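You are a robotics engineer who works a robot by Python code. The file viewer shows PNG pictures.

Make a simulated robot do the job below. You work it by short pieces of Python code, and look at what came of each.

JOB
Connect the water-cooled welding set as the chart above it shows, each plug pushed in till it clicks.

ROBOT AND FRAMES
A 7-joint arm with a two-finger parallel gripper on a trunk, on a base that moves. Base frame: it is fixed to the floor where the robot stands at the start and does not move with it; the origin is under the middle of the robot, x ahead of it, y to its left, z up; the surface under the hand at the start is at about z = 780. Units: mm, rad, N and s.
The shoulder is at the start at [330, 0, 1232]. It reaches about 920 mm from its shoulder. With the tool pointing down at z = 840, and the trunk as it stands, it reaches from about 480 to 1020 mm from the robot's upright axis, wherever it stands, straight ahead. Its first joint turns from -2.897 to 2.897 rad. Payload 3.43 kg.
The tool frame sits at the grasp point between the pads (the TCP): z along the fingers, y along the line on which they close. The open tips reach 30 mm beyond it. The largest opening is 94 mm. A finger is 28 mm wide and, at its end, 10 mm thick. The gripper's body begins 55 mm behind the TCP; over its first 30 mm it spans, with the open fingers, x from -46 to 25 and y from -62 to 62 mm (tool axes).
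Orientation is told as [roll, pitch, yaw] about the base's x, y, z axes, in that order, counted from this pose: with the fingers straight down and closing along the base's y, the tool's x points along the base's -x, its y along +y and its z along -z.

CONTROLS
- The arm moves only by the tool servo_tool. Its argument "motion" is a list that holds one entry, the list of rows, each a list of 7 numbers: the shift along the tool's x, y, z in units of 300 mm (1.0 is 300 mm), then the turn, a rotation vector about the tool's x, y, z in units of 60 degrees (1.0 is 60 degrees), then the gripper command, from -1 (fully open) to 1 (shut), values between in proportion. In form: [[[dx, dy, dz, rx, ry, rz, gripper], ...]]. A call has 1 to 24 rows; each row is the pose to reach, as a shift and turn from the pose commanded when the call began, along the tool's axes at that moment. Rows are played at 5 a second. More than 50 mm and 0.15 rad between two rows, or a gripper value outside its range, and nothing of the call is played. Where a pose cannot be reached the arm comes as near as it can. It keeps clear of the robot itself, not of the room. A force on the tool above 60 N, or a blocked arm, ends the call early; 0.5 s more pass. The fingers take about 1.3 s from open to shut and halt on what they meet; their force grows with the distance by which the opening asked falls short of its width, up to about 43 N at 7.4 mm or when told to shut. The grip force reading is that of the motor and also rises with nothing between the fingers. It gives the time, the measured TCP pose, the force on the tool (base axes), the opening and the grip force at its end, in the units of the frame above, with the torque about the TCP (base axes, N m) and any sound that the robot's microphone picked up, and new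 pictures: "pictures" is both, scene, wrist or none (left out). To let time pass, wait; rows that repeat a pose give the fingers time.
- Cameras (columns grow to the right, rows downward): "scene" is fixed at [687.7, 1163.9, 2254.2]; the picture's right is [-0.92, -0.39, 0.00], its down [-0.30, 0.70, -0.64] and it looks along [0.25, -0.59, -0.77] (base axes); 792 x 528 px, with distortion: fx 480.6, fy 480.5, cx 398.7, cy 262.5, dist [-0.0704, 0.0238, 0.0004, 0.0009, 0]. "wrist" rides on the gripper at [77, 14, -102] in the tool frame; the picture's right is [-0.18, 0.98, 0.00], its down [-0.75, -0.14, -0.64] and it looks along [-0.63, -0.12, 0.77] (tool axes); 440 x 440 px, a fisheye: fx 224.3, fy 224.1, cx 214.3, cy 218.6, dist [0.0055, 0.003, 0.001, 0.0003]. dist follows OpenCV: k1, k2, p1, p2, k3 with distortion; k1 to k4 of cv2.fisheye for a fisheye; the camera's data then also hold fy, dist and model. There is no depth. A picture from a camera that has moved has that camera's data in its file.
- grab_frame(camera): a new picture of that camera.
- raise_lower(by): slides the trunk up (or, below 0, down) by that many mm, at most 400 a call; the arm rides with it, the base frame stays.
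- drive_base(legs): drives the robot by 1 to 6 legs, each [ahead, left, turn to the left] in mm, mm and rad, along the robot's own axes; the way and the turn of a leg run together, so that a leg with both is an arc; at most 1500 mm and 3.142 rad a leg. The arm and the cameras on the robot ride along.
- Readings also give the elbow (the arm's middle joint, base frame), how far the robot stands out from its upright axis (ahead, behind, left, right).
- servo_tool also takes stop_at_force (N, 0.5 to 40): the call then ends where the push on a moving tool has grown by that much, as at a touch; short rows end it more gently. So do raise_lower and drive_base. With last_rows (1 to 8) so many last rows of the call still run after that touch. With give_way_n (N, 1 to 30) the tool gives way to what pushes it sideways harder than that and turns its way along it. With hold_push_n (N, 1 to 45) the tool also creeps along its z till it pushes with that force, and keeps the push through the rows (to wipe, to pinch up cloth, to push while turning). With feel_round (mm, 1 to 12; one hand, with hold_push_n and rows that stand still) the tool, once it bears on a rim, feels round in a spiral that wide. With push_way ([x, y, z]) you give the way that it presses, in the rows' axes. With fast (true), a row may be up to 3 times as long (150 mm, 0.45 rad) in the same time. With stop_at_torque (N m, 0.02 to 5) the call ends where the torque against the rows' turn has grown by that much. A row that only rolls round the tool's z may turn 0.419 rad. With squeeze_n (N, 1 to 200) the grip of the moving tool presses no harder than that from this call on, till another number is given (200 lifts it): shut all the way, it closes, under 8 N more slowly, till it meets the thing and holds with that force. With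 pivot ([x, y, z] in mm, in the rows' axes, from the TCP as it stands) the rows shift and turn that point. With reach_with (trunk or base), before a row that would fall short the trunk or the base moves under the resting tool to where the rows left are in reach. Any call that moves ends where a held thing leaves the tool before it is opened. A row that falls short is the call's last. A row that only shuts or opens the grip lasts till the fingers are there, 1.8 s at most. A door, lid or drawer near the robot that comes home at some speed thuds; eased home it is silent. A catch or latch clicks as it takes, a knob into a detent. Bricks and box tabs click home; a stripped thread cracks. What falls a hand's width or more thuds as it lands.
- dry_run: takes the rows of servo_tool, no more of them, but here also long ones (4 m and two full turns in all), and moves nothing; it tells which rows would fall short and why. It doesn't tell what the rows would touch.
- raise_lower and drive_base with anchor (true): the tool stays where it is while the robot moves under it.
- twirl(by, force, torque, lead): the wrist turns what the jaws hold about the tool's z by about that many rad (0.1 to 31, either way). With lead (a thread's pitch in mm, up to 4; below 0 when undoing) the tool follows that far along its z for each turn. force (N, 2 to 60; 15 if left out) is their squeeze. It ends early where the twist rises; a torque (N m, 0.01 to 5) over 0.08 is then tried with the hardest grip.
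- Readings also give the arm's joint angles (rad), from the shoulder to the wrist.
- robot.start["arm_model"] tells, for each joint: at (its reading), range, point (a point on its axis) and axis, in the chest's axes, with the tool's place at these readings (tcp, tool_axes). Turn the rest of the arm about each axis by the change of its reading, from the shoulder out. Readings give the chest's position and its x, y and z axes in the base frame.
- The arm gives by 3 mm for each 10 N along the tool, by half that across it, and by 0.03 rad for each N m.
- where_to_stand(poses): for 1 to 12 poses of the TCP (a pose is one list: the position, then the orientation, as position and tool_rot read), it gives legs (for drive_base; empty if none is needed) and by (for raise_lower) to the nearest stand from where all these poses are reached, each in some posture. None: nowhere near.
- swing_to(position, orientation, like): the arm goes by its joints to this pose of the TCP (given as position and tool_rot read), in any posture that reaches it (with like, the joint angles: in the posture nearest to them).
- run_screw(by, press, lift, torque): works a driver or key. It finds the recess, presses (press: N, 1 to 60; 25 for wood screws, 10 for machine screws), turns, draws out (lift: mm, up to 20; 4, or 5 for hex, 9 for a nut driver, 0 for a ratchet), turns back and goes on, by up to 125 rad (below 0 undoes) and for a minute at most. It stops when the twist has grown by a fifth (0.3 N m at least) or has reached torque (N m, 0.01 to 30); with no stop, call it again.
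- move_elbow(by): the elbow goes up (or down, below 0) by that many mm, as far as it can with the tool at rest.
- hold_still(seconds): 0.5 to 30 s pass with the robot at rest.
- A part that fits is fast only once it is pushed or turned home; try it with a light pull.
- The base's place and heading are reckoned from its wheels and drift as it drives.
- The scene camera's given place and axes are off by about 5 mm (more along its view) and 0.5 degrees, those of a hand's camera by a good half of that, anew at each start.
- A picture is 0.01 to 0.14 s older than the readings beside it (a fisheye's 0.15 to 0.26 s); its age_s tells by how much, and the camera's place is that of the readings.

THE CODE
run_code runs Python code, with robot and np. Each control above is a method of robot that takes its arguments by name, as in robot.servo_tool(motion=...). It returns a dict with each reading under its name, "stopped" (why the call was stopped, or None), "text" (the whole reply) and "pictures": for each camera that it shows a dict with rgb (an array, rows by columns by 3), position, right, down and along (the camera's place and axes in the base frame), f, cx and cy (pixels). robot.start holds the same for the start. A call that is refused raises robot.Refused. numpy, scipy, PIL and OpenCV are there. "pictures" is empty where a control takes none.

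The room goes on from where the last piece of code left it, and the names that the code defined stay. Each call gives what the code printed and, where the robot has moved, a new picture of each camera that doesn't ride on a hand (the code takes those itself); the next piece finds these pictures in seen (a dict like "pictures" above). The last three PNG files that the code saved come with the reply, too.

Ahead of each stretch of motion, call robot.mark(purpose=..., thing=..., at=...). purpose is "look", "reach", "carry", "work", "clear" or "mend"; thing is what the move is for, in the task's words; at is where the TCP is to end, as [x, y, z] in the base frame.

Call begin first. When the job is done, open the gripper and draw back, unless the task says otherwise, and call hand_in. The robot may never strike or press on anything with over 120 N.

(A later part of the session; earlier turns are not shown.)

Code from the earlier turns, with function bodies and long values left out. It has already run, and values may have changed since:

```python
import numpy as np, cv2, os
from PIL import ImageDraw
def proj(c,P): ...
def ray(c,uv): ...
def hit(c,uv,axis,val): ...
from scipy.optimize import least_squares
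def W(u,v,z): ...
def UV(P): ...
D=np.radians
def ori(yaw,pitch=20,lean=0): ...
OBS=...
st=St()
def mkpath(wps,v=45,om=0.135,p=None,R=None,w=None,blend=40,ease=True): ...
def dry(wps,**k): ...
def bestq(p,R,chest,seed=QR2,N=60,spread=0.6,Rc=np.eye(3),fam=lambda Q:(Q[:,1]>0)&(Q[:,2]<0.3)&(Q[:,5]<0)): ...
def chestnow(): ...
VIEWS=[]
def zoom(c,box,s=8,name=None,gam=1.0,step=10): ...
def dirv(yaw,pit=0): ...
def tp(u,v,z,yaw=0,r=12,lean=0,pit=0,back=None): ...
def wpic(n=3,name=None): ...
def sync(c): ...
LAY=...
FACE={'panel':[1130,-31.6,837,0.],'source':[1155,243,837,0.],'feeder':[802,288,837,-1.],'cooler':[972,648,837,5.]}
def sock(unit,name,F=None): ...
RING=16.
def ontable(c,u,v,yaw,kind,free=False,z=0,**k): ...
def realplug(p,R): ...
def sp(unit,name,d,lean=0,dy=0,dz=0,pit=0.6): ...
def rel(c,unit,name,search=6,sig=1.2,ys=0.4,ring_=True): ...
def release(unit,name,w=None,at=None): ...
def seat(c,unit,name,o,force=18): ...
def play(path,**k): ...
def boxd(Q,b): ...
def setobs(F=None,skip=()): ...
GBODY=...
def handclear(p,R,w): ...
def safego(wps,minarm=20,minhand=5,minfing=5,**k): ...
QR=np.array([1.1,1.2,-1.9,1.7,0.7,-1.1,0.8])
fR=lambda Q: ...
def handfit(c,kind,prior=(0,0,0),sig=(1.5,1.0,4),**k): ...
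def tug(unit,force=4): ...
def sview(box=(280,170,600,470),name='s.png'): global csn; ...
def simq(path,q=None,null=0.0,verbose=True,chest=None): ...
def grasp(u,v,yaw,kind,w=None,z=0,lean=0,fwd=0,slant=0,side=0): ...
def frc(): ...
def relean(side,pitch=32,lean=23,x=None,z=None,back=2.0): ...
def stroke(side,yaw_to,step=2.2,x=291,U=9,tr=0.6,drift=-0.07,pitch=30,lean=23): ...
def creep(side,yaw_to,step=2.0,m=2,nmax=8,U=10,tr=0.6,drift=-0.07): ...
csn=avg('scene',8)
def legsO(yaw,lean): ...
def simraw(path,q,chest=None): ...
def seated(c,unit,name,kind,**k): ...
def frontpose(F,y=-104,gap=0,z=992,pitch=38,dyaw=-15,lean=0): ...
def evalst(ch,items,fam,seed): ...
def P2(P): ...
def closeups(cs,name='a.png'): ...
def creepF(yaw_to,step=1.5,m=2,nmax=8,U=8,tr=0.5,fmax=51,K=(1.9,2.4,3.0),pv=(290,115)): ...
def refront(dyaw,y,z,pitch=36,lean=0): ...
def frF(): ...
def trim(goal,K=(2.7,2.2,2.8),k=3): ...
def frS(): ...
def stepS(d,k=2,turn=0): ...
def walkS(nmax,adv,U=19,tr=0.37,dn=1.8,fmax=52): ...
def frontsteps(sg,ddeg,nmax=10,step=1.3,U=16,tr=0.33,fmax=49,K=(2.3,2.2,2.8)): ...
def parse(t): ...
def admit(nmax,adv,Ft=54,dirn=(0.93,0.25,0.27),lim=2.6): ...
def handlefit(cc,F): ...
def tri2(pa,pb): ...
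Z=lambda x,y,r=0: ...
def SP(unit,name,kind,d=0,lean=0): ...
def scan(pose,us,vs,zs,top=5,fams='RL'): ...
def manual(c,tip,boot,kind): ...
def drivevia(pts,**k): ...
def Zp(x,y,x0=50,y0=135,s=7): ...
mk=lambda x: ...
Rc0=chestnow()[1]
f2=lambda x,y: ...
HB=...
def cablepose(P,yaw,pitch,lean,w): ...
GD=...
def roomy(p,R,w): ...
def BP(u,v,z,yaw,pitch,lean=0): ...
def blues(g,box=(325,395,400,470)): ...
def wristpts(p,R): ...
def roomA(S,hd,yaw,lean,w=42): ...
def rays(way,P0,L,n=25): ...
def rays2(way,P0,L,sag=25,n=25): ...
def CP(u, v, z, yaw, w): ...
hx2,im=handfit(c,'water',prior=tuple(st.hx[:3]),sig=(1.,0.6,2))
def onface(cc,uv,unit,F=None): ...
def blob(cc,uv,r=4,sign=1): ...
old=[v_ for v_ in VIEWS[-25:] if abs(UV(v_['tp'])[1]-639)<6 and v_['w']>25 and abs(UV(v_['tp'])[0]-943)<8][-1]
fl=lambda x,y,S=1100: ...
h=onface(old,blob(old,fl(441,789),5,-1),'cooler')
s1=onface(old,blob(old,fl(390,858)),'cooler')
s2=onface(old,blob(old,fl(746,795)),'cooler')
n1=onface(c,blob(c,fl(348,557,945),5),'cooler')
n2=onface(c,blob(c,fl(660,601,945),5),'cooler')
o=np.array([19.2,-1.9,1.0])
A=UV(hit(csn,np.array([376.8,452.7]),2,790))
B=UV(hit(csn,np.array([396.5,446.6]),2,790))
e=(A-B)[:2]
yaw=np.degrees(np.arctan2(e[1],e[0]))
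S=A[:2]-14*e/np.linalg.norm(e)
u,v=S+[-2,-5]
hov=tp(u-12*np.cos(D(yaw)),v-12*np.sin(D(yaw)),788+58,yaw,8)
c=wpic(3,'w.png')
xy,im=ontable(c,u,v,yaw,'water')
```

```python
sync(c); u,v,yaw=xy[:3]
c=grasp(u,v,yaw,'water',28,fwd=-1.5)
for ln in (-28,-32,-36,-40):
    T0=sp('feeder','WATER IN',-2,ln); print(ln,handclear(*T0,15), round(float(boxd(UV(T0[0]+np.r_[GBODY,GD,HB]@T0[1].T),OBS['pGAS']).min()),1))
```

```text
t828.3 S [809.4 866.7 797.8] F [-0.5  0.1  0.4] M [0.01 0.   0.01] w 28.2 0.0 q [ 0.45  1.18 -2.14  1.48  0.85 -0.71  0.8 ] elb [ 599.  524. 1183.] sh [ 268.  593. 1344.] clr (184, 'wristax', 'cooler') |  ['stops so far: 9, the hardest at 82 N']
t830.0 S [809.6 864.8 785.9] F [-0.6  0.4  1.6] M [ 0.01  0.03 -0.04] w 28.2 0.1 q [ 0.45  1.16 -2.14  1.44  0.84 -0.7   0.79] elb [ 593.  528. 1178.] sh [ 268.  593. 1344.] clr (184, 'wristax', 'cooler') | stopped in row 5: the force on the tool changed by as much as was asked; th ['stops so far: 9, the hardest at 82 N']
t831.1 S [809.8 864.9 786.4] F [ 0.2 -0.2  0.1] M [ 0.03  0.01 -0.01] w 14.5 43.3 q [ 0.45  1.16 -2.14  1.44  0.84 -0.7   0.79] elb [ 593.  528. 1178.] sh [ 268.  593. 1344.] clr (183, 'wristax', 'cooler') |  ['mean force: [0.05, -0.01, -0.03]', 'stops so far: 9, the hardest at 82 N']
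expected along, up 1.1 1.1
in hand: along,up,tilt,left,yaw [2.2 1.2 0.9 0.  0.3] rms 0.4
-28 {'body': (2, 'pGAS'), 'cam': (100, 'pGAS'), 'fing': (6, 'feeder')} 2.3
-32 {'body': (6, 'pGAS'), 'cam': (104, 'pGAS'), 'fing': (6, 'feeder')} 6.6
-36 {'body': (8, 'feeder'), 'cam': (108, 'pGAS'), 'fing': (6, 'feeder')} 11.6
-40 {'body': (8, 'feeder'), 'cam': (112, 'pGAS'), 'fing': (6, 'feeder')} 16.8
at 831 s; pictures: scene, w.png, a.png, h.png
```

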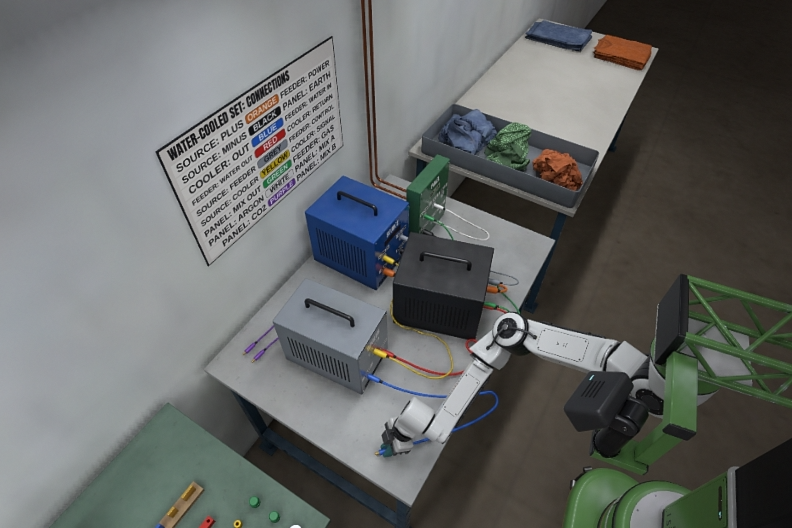

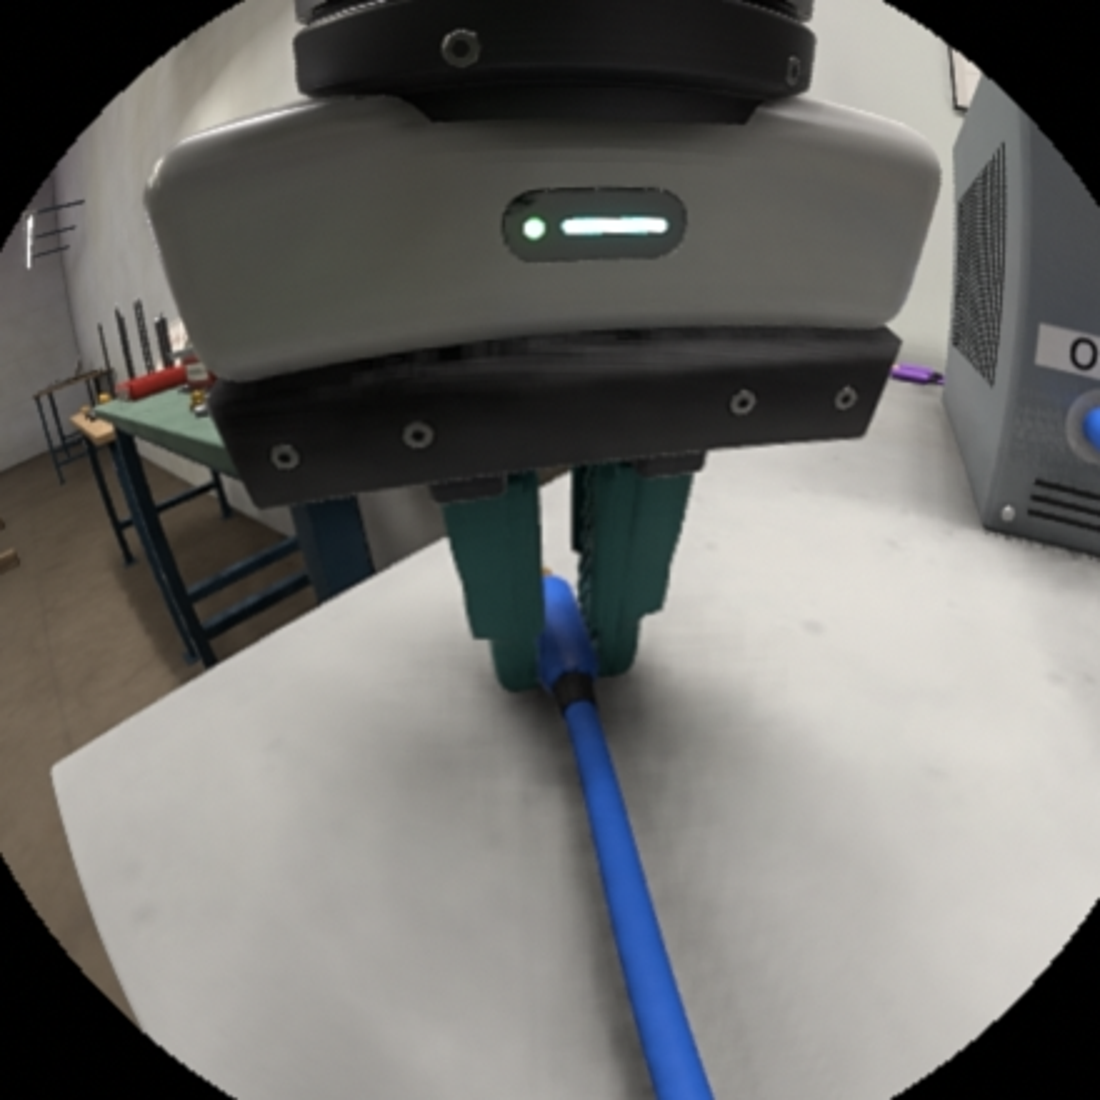

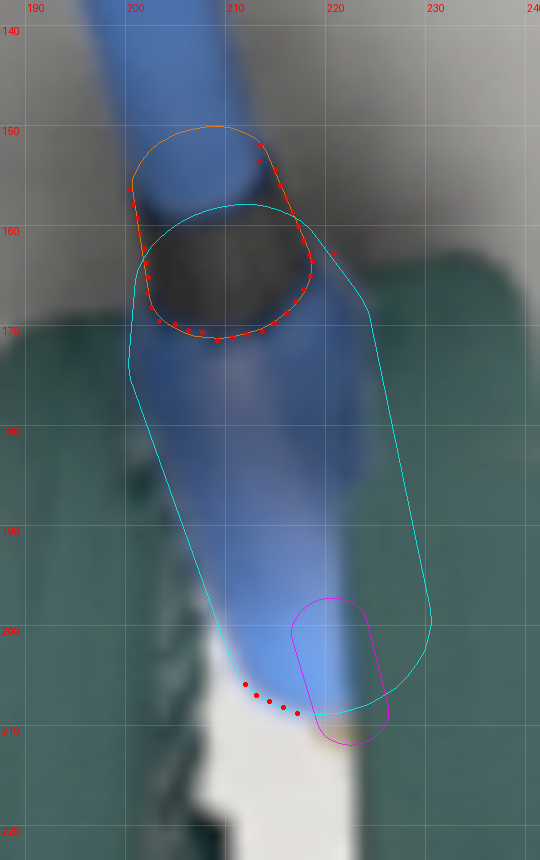

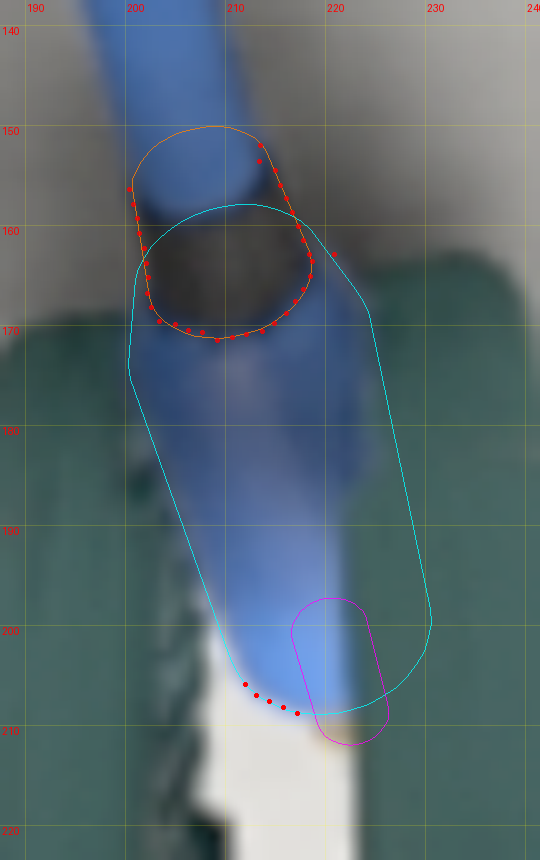

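```python
LN=-38
V=sp('feeder','WATER IN',55,LN,dy=35,dz=22); T=sp('feeder','WATER IN',20,LN); T0=sp('feeder','WATER IN',-2,LN)
way=[(*tp(812,850,850,45,8),0),(*tp(790,680,950,30,8,-12),0),(*tp(720,470,930,20,8,-30),0),(V[0],V[1],0)]
q=simq(mkpath(way,v=35)); q=simq(mkpath(way+[(T[0],T[1],0),(T0[0],T0[1],0)],v=35))
print(bestq(*T0,chestnow()[0],seed=QR,fam=fR,Rc=Rc0,N=60,spread=0.7))
dry(way+[(T[0],T[1],0),(T0[0],T0[1],0)],v=35);
```

```text
19 rows; end q [ 1.81  1.07 -2.37  1.98 -0.09 -1.18  0.62] elb [ 267.  280. 1142.] arm (160, 'feeder', 'wristax', 18) hand (53, 'feeder', 'body', 16) fing (43, 'feeder', 16) margin (0.1, 'j3', 13) err 0.0
21 rows; end q [ 1.65  1.02 -2.24  1.75 -0.01 -1.09  0.59] elb [ 321.  292. 1131.] arm (93, 'feeder', 'wristax', 20) hand (8, 'feeder', 'body', 20) fing (6, 'feeder', 20) margin (0.1, 'j3', 13) err 0.0
(array([ 0.49556456,  0.04633889, -0.04867187,  1.68549548, -0.29797323, -1.03996672, -0.68545688]), np.float64(1.3456653876394993), np.float64(93.47143296285154), np.float64(0.8801345239858231))
every row is in reach
at 831 s; pictures: scene
```

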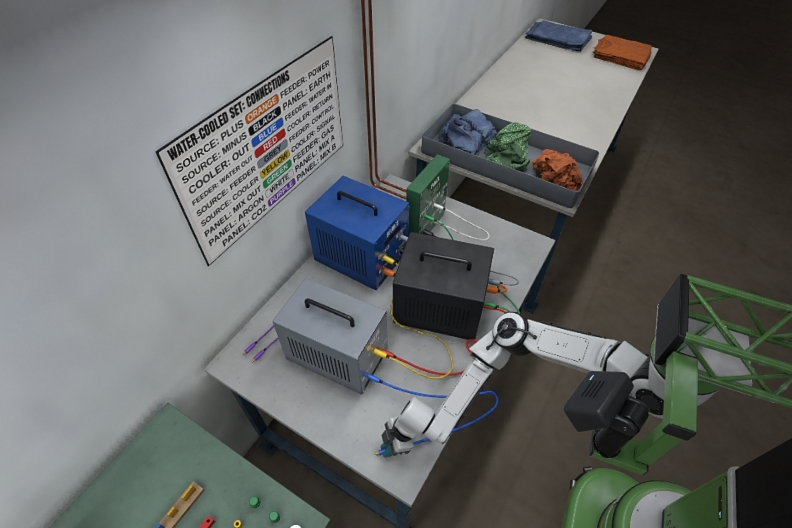

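```python
robot.mark(purpose='carry',thing='blue plug to FEEDER: WATER IN',at=[float(x) for x in T[0]])
r=safego(way+[(V[0],V[1],0)],v=35)
c=wpic(3,'w.png'); sview((400,260,560,490),'s.png')
```

```text
19 rows; end q [ 1.82  1.07 -2.37  1.98 -0.09 -1.18  0.61] elb [ 267.  280. 1142.] arm (160, 'feeder', 'wristax', 18) hand (53, 'feeder', 'body', 16) fing (43, 'feeder', 16) margin (0.1, 'j3', 13) err 0.0
t835.3 S [690.4 333.9 859.4] F [ 0.3 -0.2 -0.3] M [ 0.02 -0.04 -0.04] w 14.5 42.4 q [ 1.72  1.17 -2.42  1.97 -0.06 -1.16  0.77] elb [ 292.  262. 1174.] sh [ 268.  593. 1345.] clr (157, 'wristax', 'feeder') |  ['stops so far: 9, the hardest at 82 N']
at 837 s; pictures: scene, w.png, s.png
```

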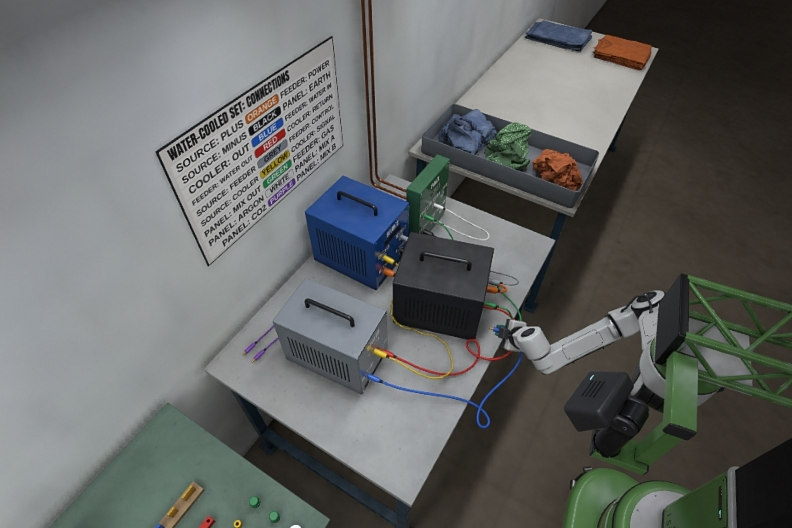

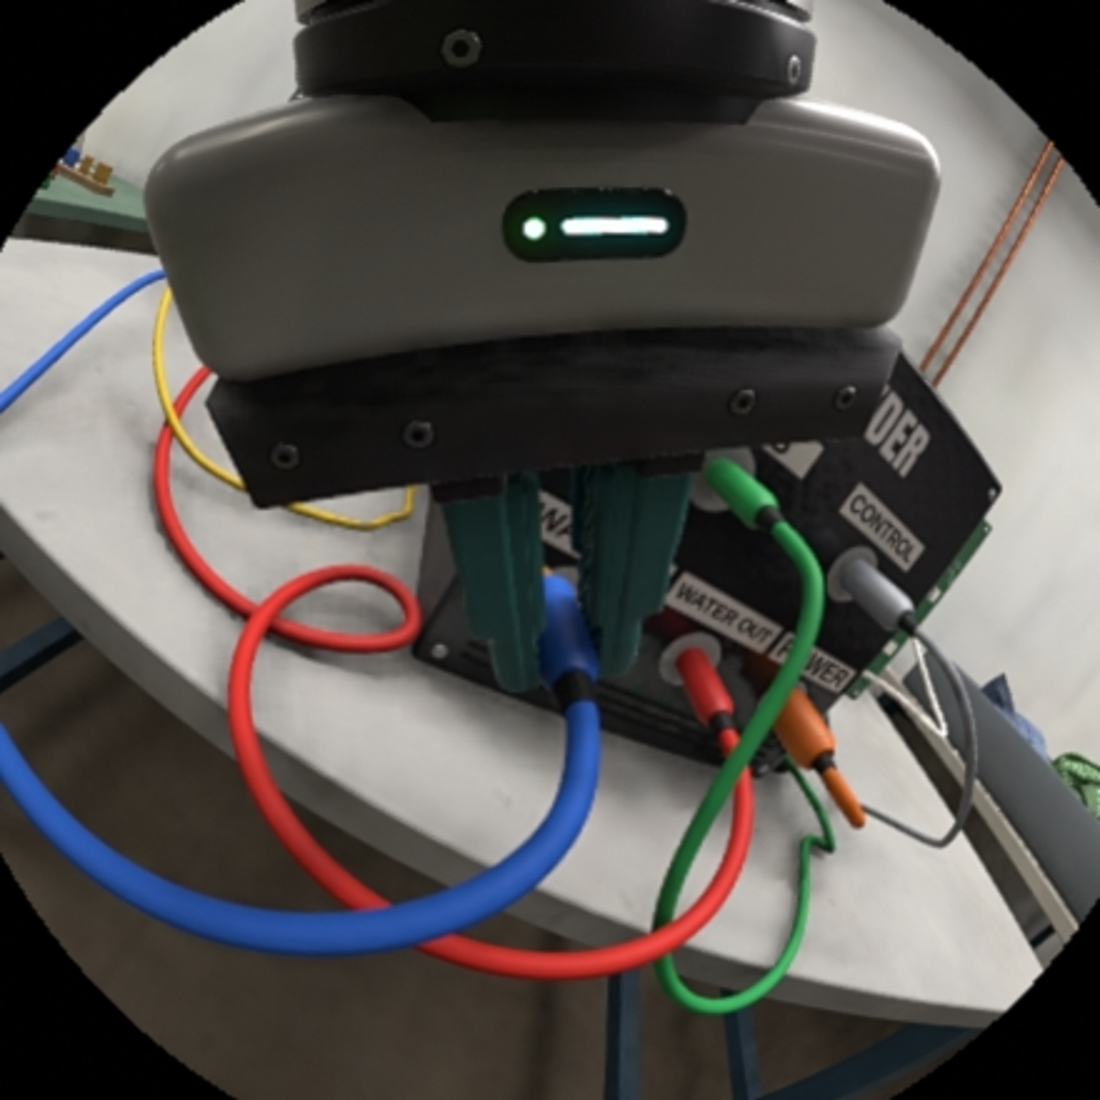

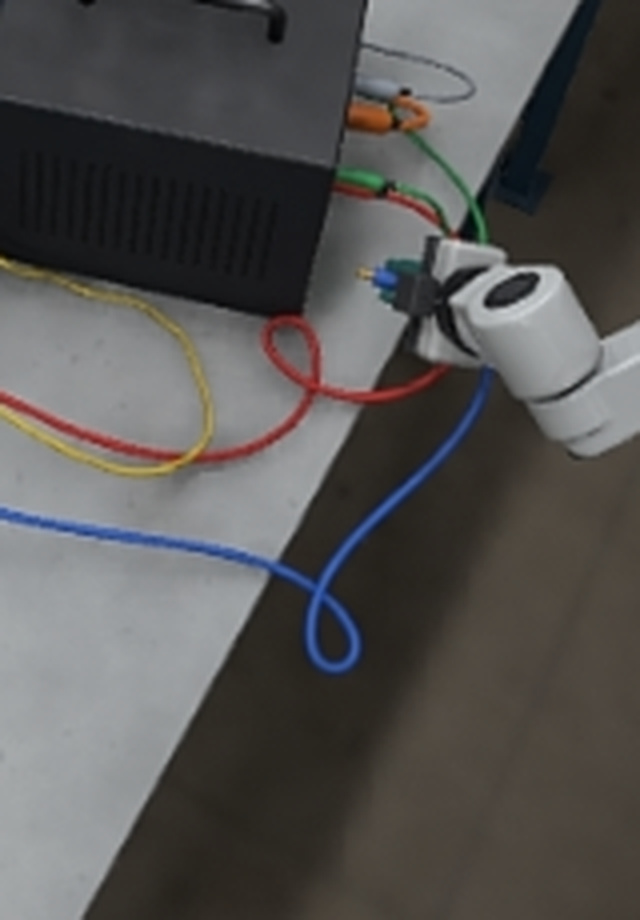

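```python
print(RING)
def showface(c,unit,F,box,s=7,extra=()):
    im=zoom(c,box,s,gam=0.8); d=ImageDraw.Draw(im,'RGBA'); b=dirv(F[3]+90)
    for n in LAY[unit]:
        P=W(*sock(unit,n,F)); X=[proj(c,P+RING*(np.cos(a)*b+np.sin(a)*np.array([0,0,1.]))) for a in np.linspace(0,6.29,40)]
        d.line([tuple((x-box[:2]+.5)*s) for x in X],fill=(255,255,0,200))
    for y,z in extra:
        x=(proj(c,W(*F[:3])+b*y+[0,0,z])-box[:2]+.5)*s; d.ellipse([x[0]-4,x[1]-4,x[0]+4,x[1]+4],outline=(255,0,0))
    return im
showface(c,'feeder',FACE['feeder'],(30,120,280,280),6,[(110,-49.5),(-110,-49.5),(-110,170)]).save('a.png')
```

```text
16.0
at 837 s; pictures: a.png
```

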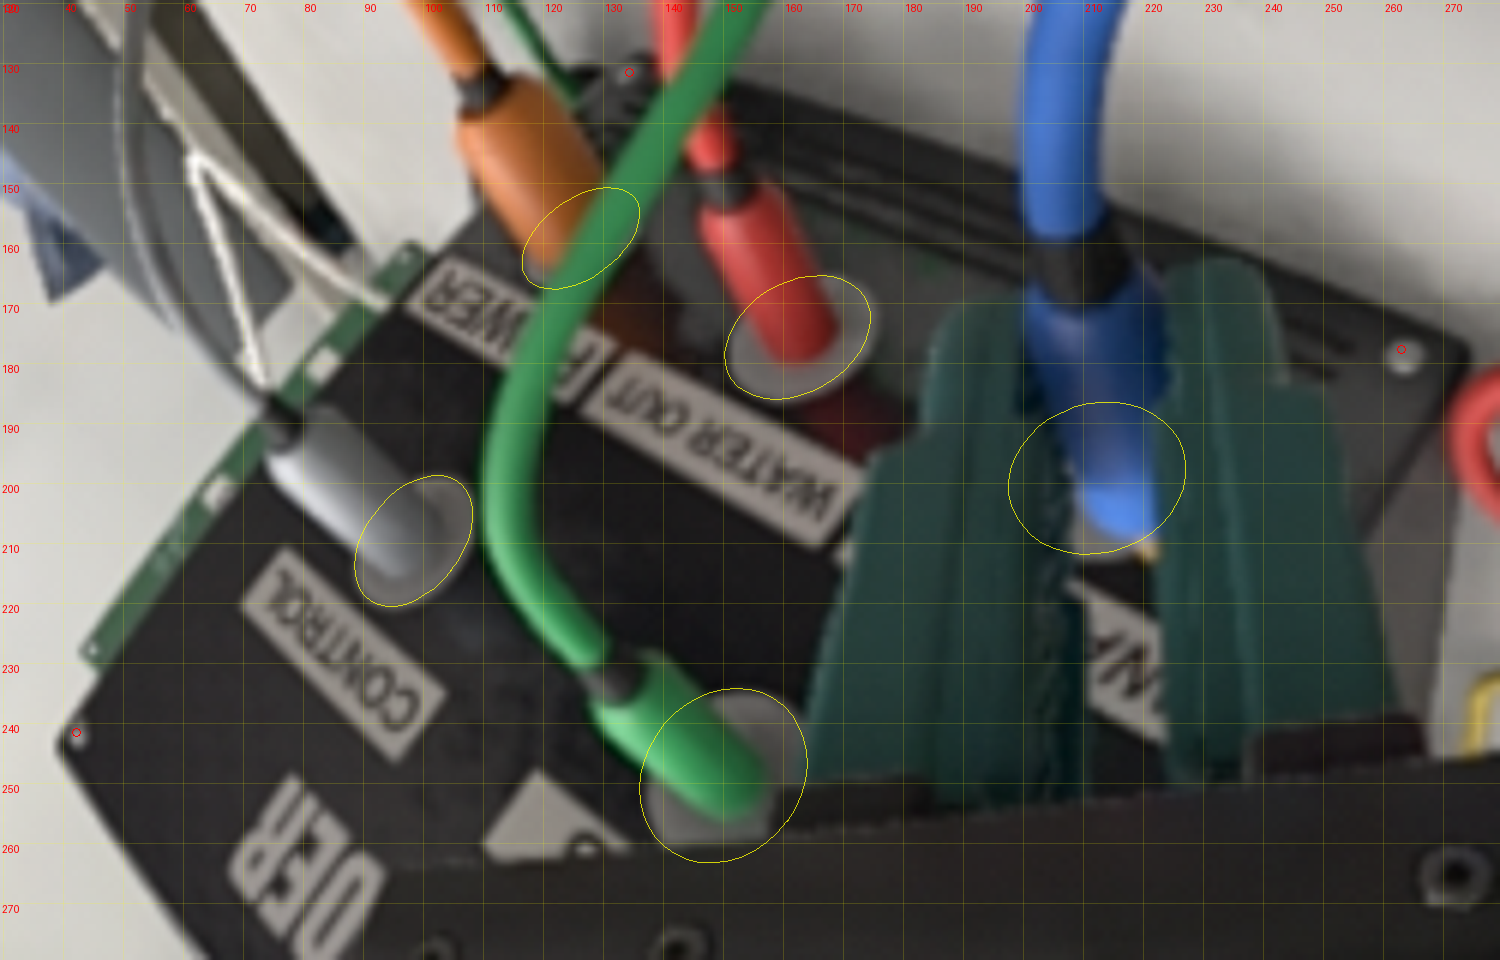

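```python
def ringpts(c,unit,name,F,thr=25):
    P=W(*sock(unit,name,F)); ey=dirv(F[3]+90); ez=np.array([0,0,1.]); rgb=c['rgb'].astype(np.float32); g=rgb.min(2); sat=rgb.max(2)-rgb.min(2); out=[]; rs=np.arange(12.5,19.6,0.25)
    for t in np.linspace(0,2*np.pi,48,endpoint=False):
        uv=proj(c,P+rs[:,None]*(np.cos(t)*ey+np.sin(t)*ez)); m=lambda a:cv2.remap(a,uv[:,:1].astype(np.float32),uv[:,1:].astype(np.float32),cv2.INTER_CUBIC)[:,0]
        pr=m(g); d=-np.gradient(pr); i=d.argmax()
        if m(sat).max()>20 or pr[:3].mean()-pr[i:].min()<thr or i<2 or i>len(rs)-3: continue
        w=np.clip(d-0.5*d[i],0,None)*(abs(np.arange(len(rs))-i)<7); out.append((w[:,None]*uv).sum(0)/w.sum())
    return np.array(out)
def facefit(c,unit,names,screws=(),sig=(2,2,1.5,0.4)):
    F0=np.array(FACE[unit],float); F=F0
    for it in range(2):
        E={n:ringpts(c,unit,n,F) for n in names}
        def f(x):
            out=list((x-F0)/sig)
            for n,e in E.items():
                if len(e): out+=list((np.linalg.norm([onface(c,uv,unit,x)-LAY[unit][n] for uv in e],axis=1)-RING)/0.9)
            for yz,uv in screws: out+=list((onface(c,uv,unit,x)-yz)/0.6)
            return np.array(out)
        s=least_squares(f,F,loss='soft_l1'); F=s.x
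    print('face',F.round(1),{n:len(e) for n,e in E.items()},'chi',(s.fun**2).sum().round(1)); return F
F=facefit(c,'feeder',('WATER IN','WATER OUT','GAS','CONTROL'),[((110,-49.5),blob(c,(263.3,178.7),4))]); print(sock('feeder','WATER IN').round(1),sock('feeder','WATER IN',F).round(1))
FACE['feeder']=list(F)
hx2,im=handfit(c,'water',prior=tuple(st.hx[:3]),sig=(1.,0.6,2)); st.hx=hx2; sync(c)
T=sp('feeder','WATER IN',20,LN); T1=sp('feeder','WATER IN',36,LN,dy=8,dz=4)
r=play(mkpath([(T1[0],T1[1],0),(T[0],T[1],0)],v=15,blend=8)+[(T[0],T[1],0)]*2)
c=wpic(3); hx2,im=handfit(c,'water',prior=tuple(st.hx[:3]),sig=(1.,0.6,2))
F=facefit(c,'feeder',('WATER IN','WATER OUT','GAS','CONTROL'),sig=(1,1,1,0.3)); o,F2=rel(c,'feeder','WATER IN',sig=1.)
showface(c,'feeder',F,(30,110,300,280),6,[(110,-49.5),(-110,-49.5),(-110,170)]).save('b.png')
```

```text
face [773.5 247.9 839.8  16.4] {'WATER IN': 4, 'WATER OUT': 31, 'GAS': 18, 'CONTROL': 30} chi 43.9
[751.8 318.3 840. ] [752.3 319.9 839.8]
in hand: along,up,tilt,left,yaw [ 2.6  1.5  1.6 -0.1  0.3] rms 0.58
t839.6 S [729.  311.4 838.1] F [ 0.3  0.5 -0.7] M [ 0.07 -0.05 -0.09] w 14.5 43.3 q [ 1.66  1.09 -2.32  1.8  -0.02 -1.1   0.68] elb [ 315.  275. 1148.] sh [ 268.  593. 1345.] clr (111, 'wristax', 'feeder') |  ['mean force: [0.42, 0.34, -0.63]', 'stops so far: 9, the hardest at 82 N']
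in hand: along,up,tilt,left,yaw [3.1 1.5 2.2 0.1 0.6] rms 0.52
face [771.  249.2 839.6  16.3] {'WATER IN': 15, 'WATER OUT': 31, 'GAS': 0, 'CONTROL': 15} chi 49.4
rel: shoulder before, tip left, tip up [22.3  0.2 -0. ] yaw,pitch [0.6 0.5] face [773.4 248.4 839.2  16.4] [] 6 edge pts, chi 1.7
at 840 s; pictures: scene, a.png, b.png
```

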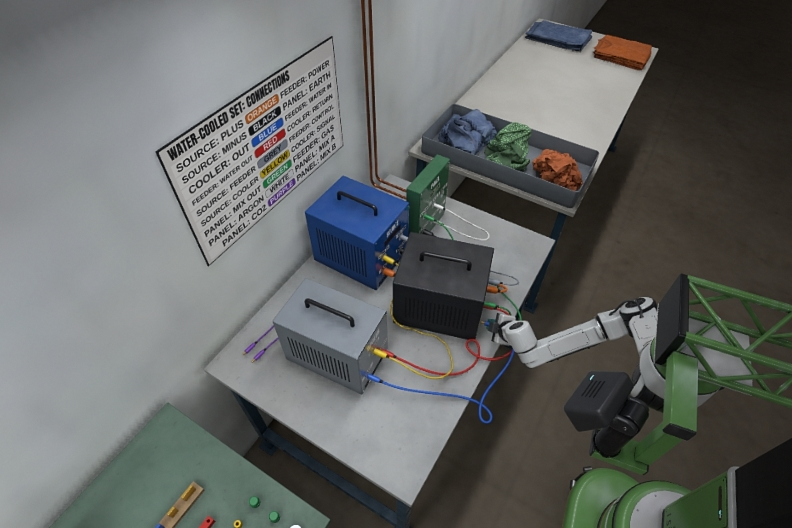

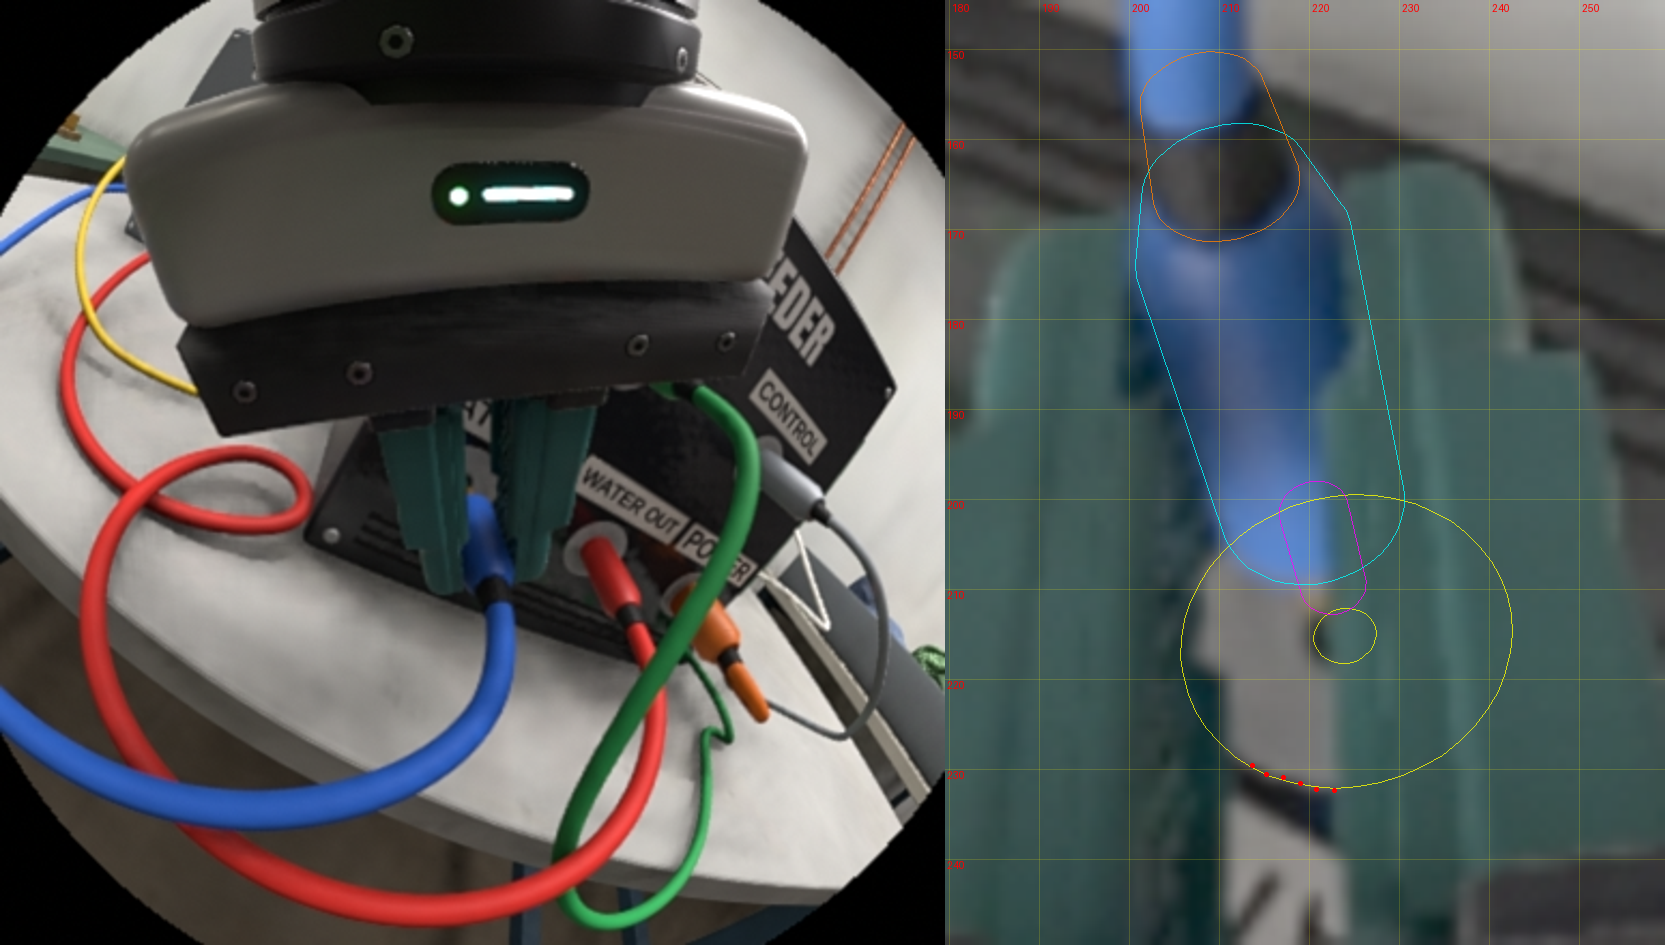

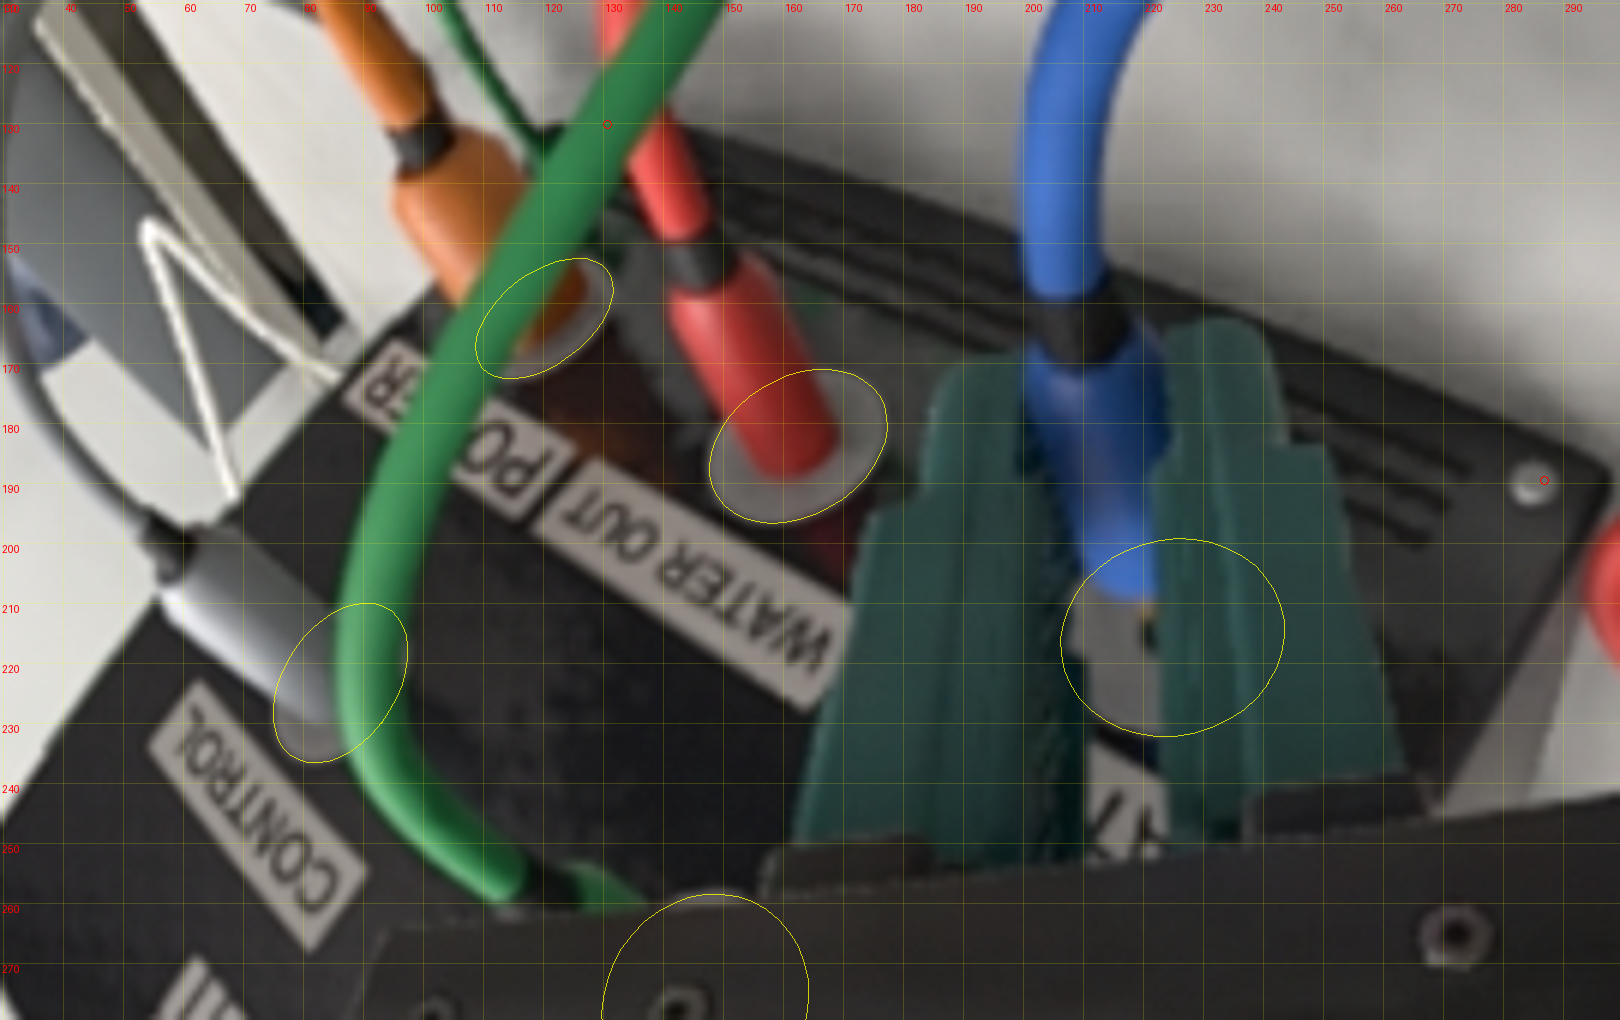

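```python
o=np.array([21.5,0.6,-0.6])
ok=seat(c,'feeder','WATER IN',o,force=20)
c=wpic(2,'w.png')
```

```text
t842.4 S [735.1 314.4 839. ] F [-3.8 -0.9 -0.5] M [ 0.01  0.03 -0.1 ] w 14.5 43.4 q [ 1.64  1.08 -2.3   1.79  0.   -1.13  0.68] elb [ 322.  282. 1146.] sh [ 268.  593. 1345.] clr (105, 'wristax', 'feeder') | stopped in row 8: the force on the tool changed by as much as was asked; th ['stops so far: 9, the hardest at 82 N']
no snap
moment [ 0.02 -0.07 -0.05]
rel: shoulder before, tip left, tip up [16.2 -1.3  1. ] yaw,pitch [-0.6  0.1] face [773.7 248.6 840.2  16.4] [] 5 edge pts, chi 0.4
at 842 s; pictures: scene, a.png, w.png
```

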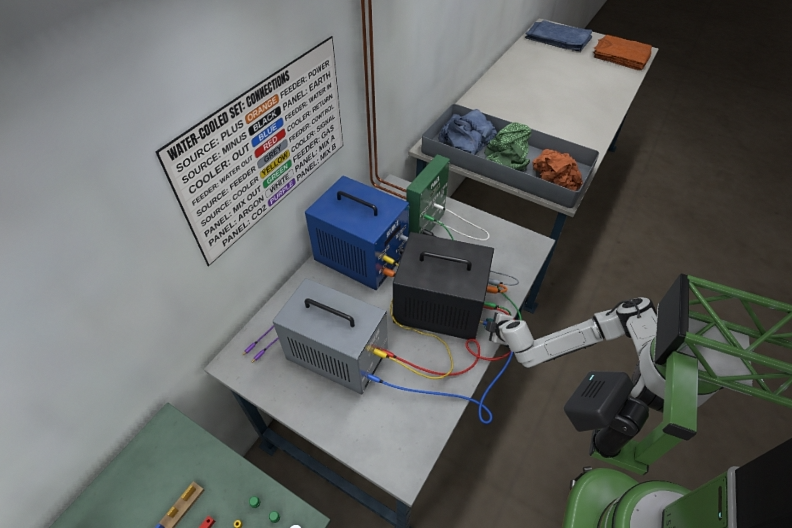

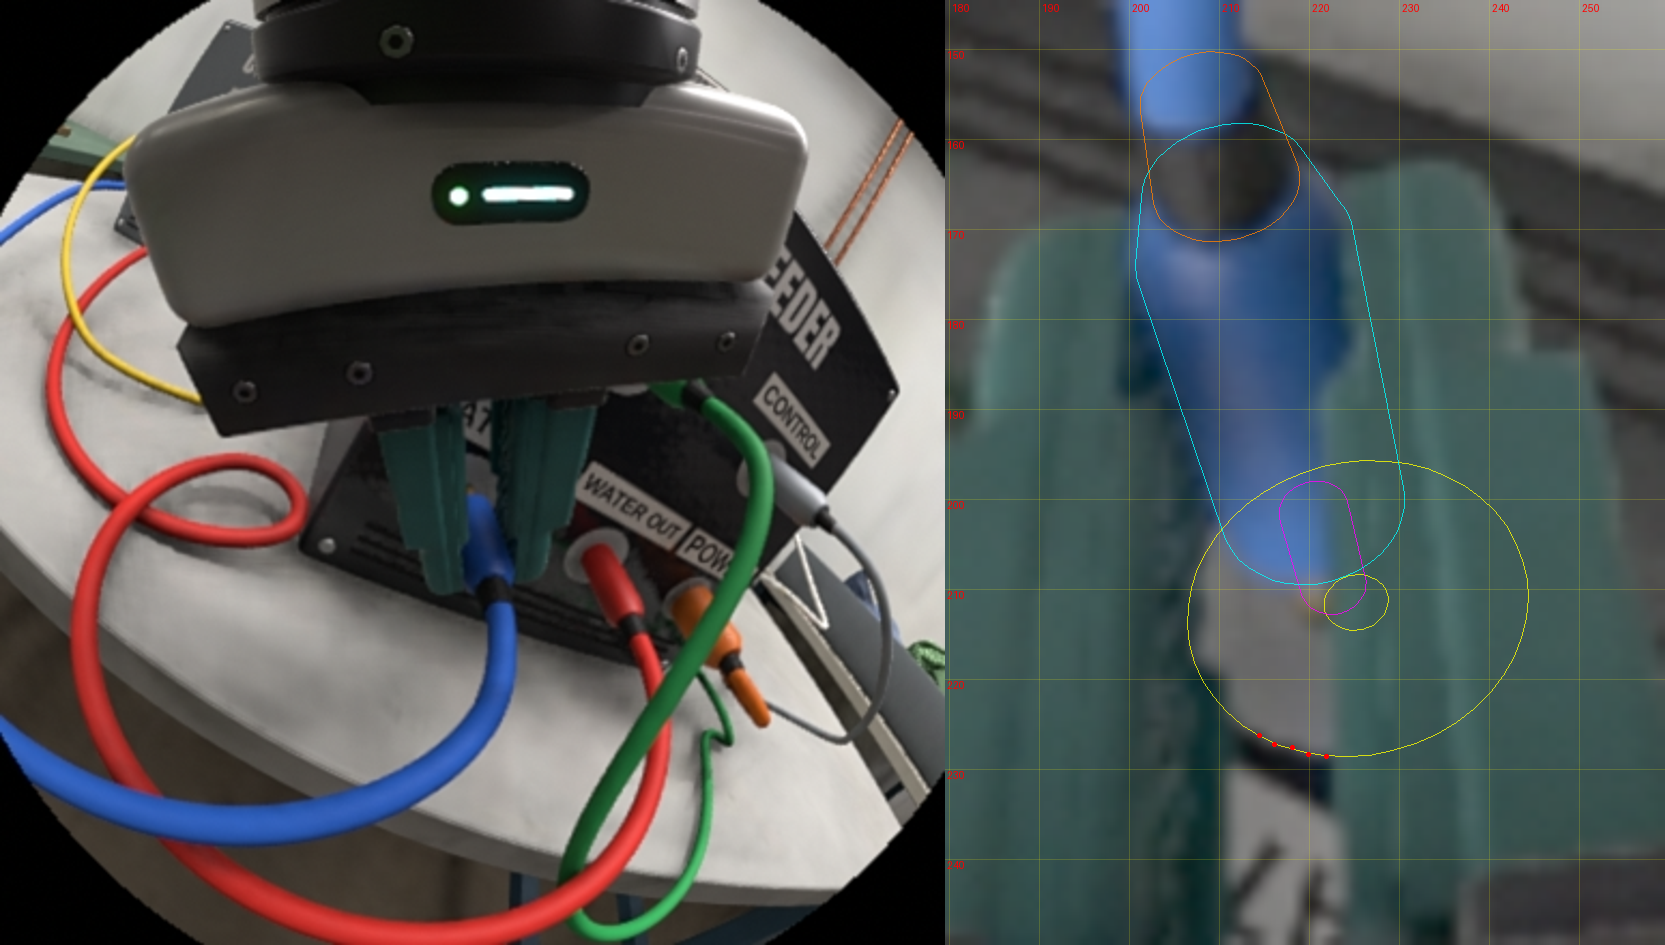

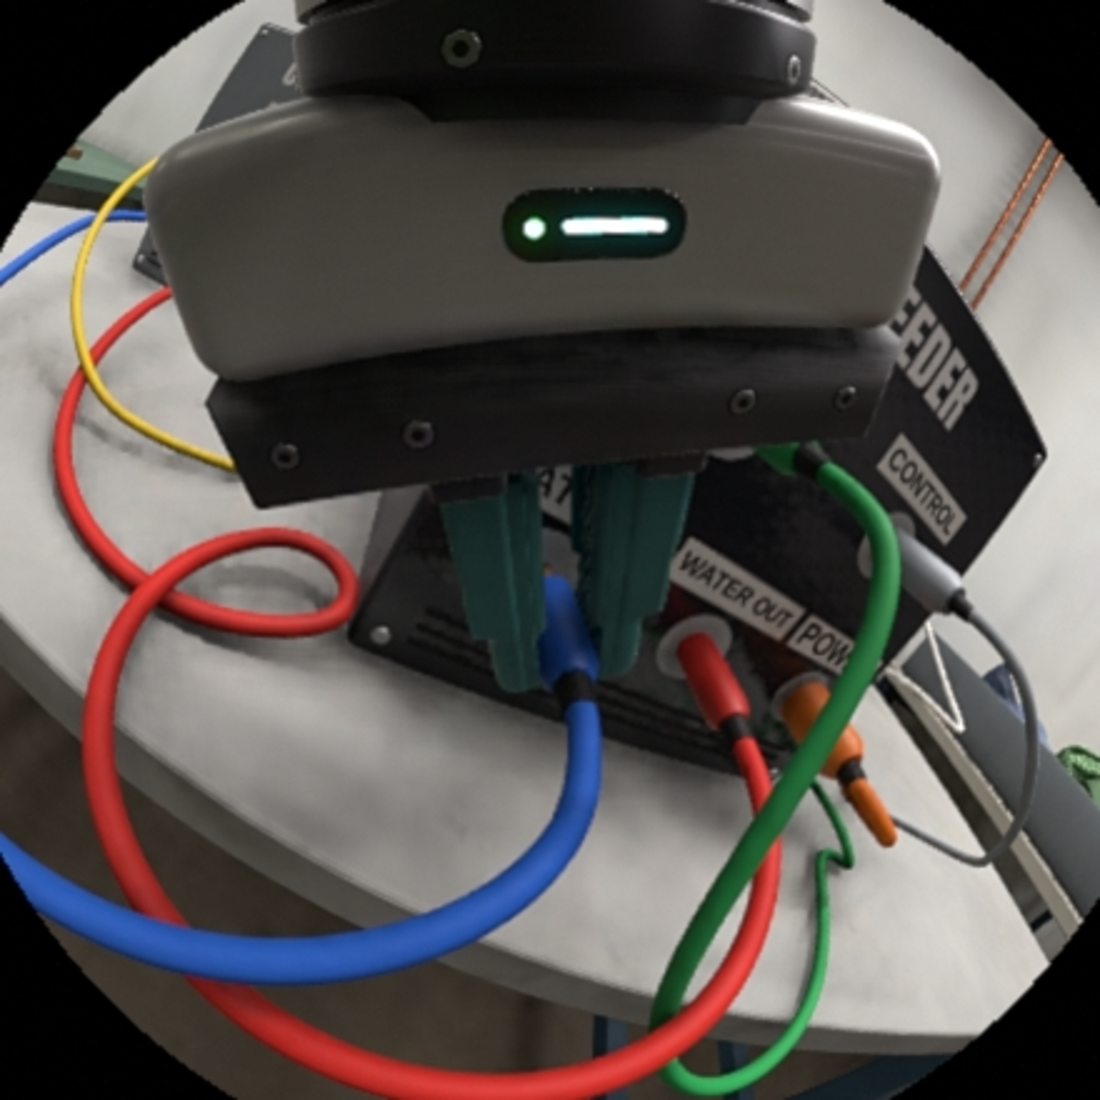

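```python
c=wpic(4); P,ax=realplug(c['tp2'],c['tR2']); tip=P+ax*14; tuv=proj(c,tip)
F=facefit(c,'feeder',('WATER IN','WATER OUT','CONTROL'),sig=(2,1,1,0.3)); huv=proj(c,W(*sock('feeder','WATER IN',F)))
print(tuv,huv,'tip to face',(W(*F[:3])-tip)@dirv(F[3]),'tip minus hole',onface(c,tuv,'feeder',F)-onface(c,huv,'feeder',F))
im=zoom(c,(205,195,240,235),24,gam=0.6); d=ImageDraw.Draw(im)
for uv,col in((tuv,'red'),(huv,'cyan')): x=(uv-[205,195]+.5)*24; d.ellipse([x[0]-5,x[1]-5,x[0]+5,x[1]+5],outline=col)
im.save('a.png')
```

```text
face [771.1 249.1 840.8  16.4] {'WATER IN': 14, 'WATER OUT': 27, 'CONTROL': 24} chi 22.2
[222.8742666  210.36717245] [225.6125913  211.12925309] tip to face -0.19297414160560886 tip minus hole [-2.41849227  0.47515663]
at 842 s; pictures: a.png
```

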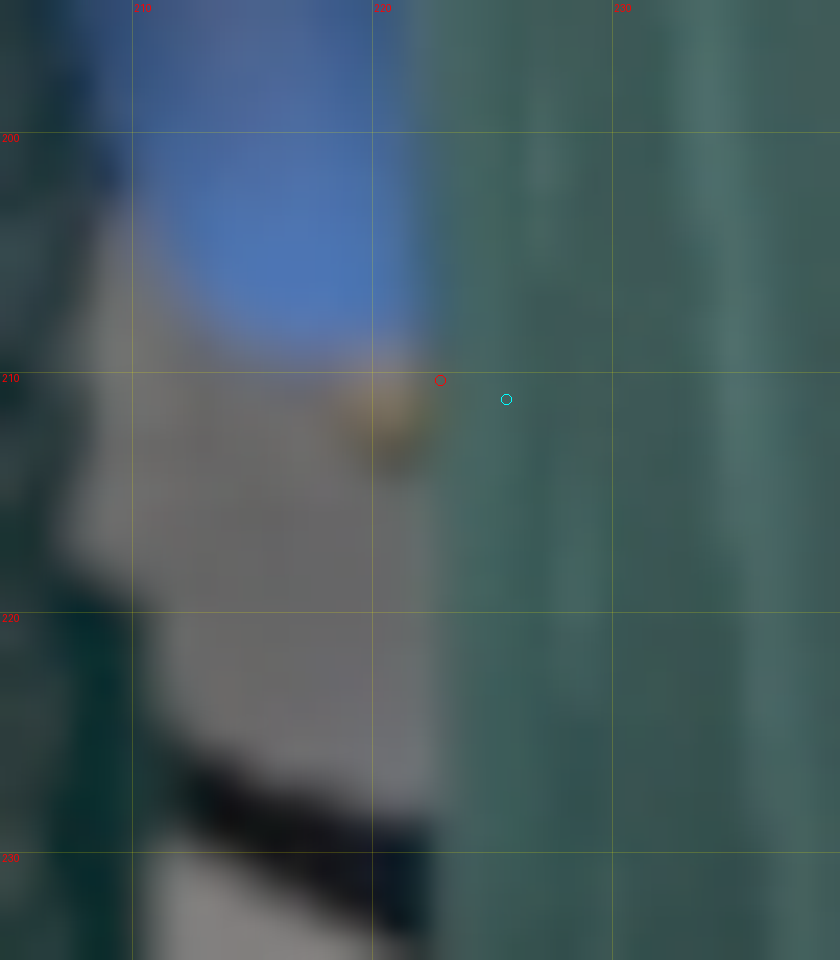

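```python
FACE['feeder']=[771.3,248.8,840.2,16.4]
a=dirv(16.4); b=dirv(106.4); p=st.p+b*2.0+[0,0,-0.1]; R=st.R
play([(st.p-a*2.0,R,0),(p-a*2,R,0),(p-a*2,R,0)])
r=play([(p+a*d,R,0) for d in np.arange(0,23,2.)],stop_at_force=20); st.snap='snap' in r['text']; print(st.snap)
if st.snap: tug('feeder')
c=wpic(3); o,F=rel(c,'feeder','WATER IN',sig=1.)
```

```text
t843.8 S [732.8 316.  840.2] F [-0.1 -0.6 -0.4] M [ 0.02 -0.04 -0.04] w 14.5 43.2 q [ 1.65  1.07 -2.31  1.79 -0.01 -1.13  0.68] elb [ 319.  284. 1147.] sh [ 268.  593. 1345.] clr (109, 'wristax', 'feeder') |  ['stops so far: 9, the hardest at 82 N']
t847.1 S [748.6 321.4 841. ] F [-2.1 -0.2  0.7] M [ 0.01 -0.04 -0.03] w 14.5 42.9 q [ 1.61  1.06 -2.27  1.77  0.02 -1.14  0.67] elb [ 333.  287. 1144.] sh [ 268.  593. 1345.] clr (96, 'wristax', 'feeder') | stopped in row 12: the force on the tool changed by as much as was asked; t ['heard: snap', 'stops so far: 9, the hardest at 82 N']
True
t847.9 S [746.8 321.1 838.5] F [ 0.9  2.4 -0.9] M [ 0.08 -0.01  0.03] w 14.5 43.3 q [ 1.62  1.06 -2.28  1.76  0.   -1.12  0.67] elb [ 329.  284. 1141.] sh [ 268.  593. 1345.] clr (98, 'wristax', 'feeder') |  ['mean force: [1.04, 2.19, -0.31]', 'stops so far: 9, the hardest at 82 N']
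   pull 1.4 N, hand moved 2.2
rel: shoulder before, tip left, tip up [1.2 1.9 1. ] yaw,pitch [0.1 0.6] face [771.4 248.8 840.5  16.4] [] 4 edge pts, chi 0.4
at 848 s; pictures: scene, a.png
```

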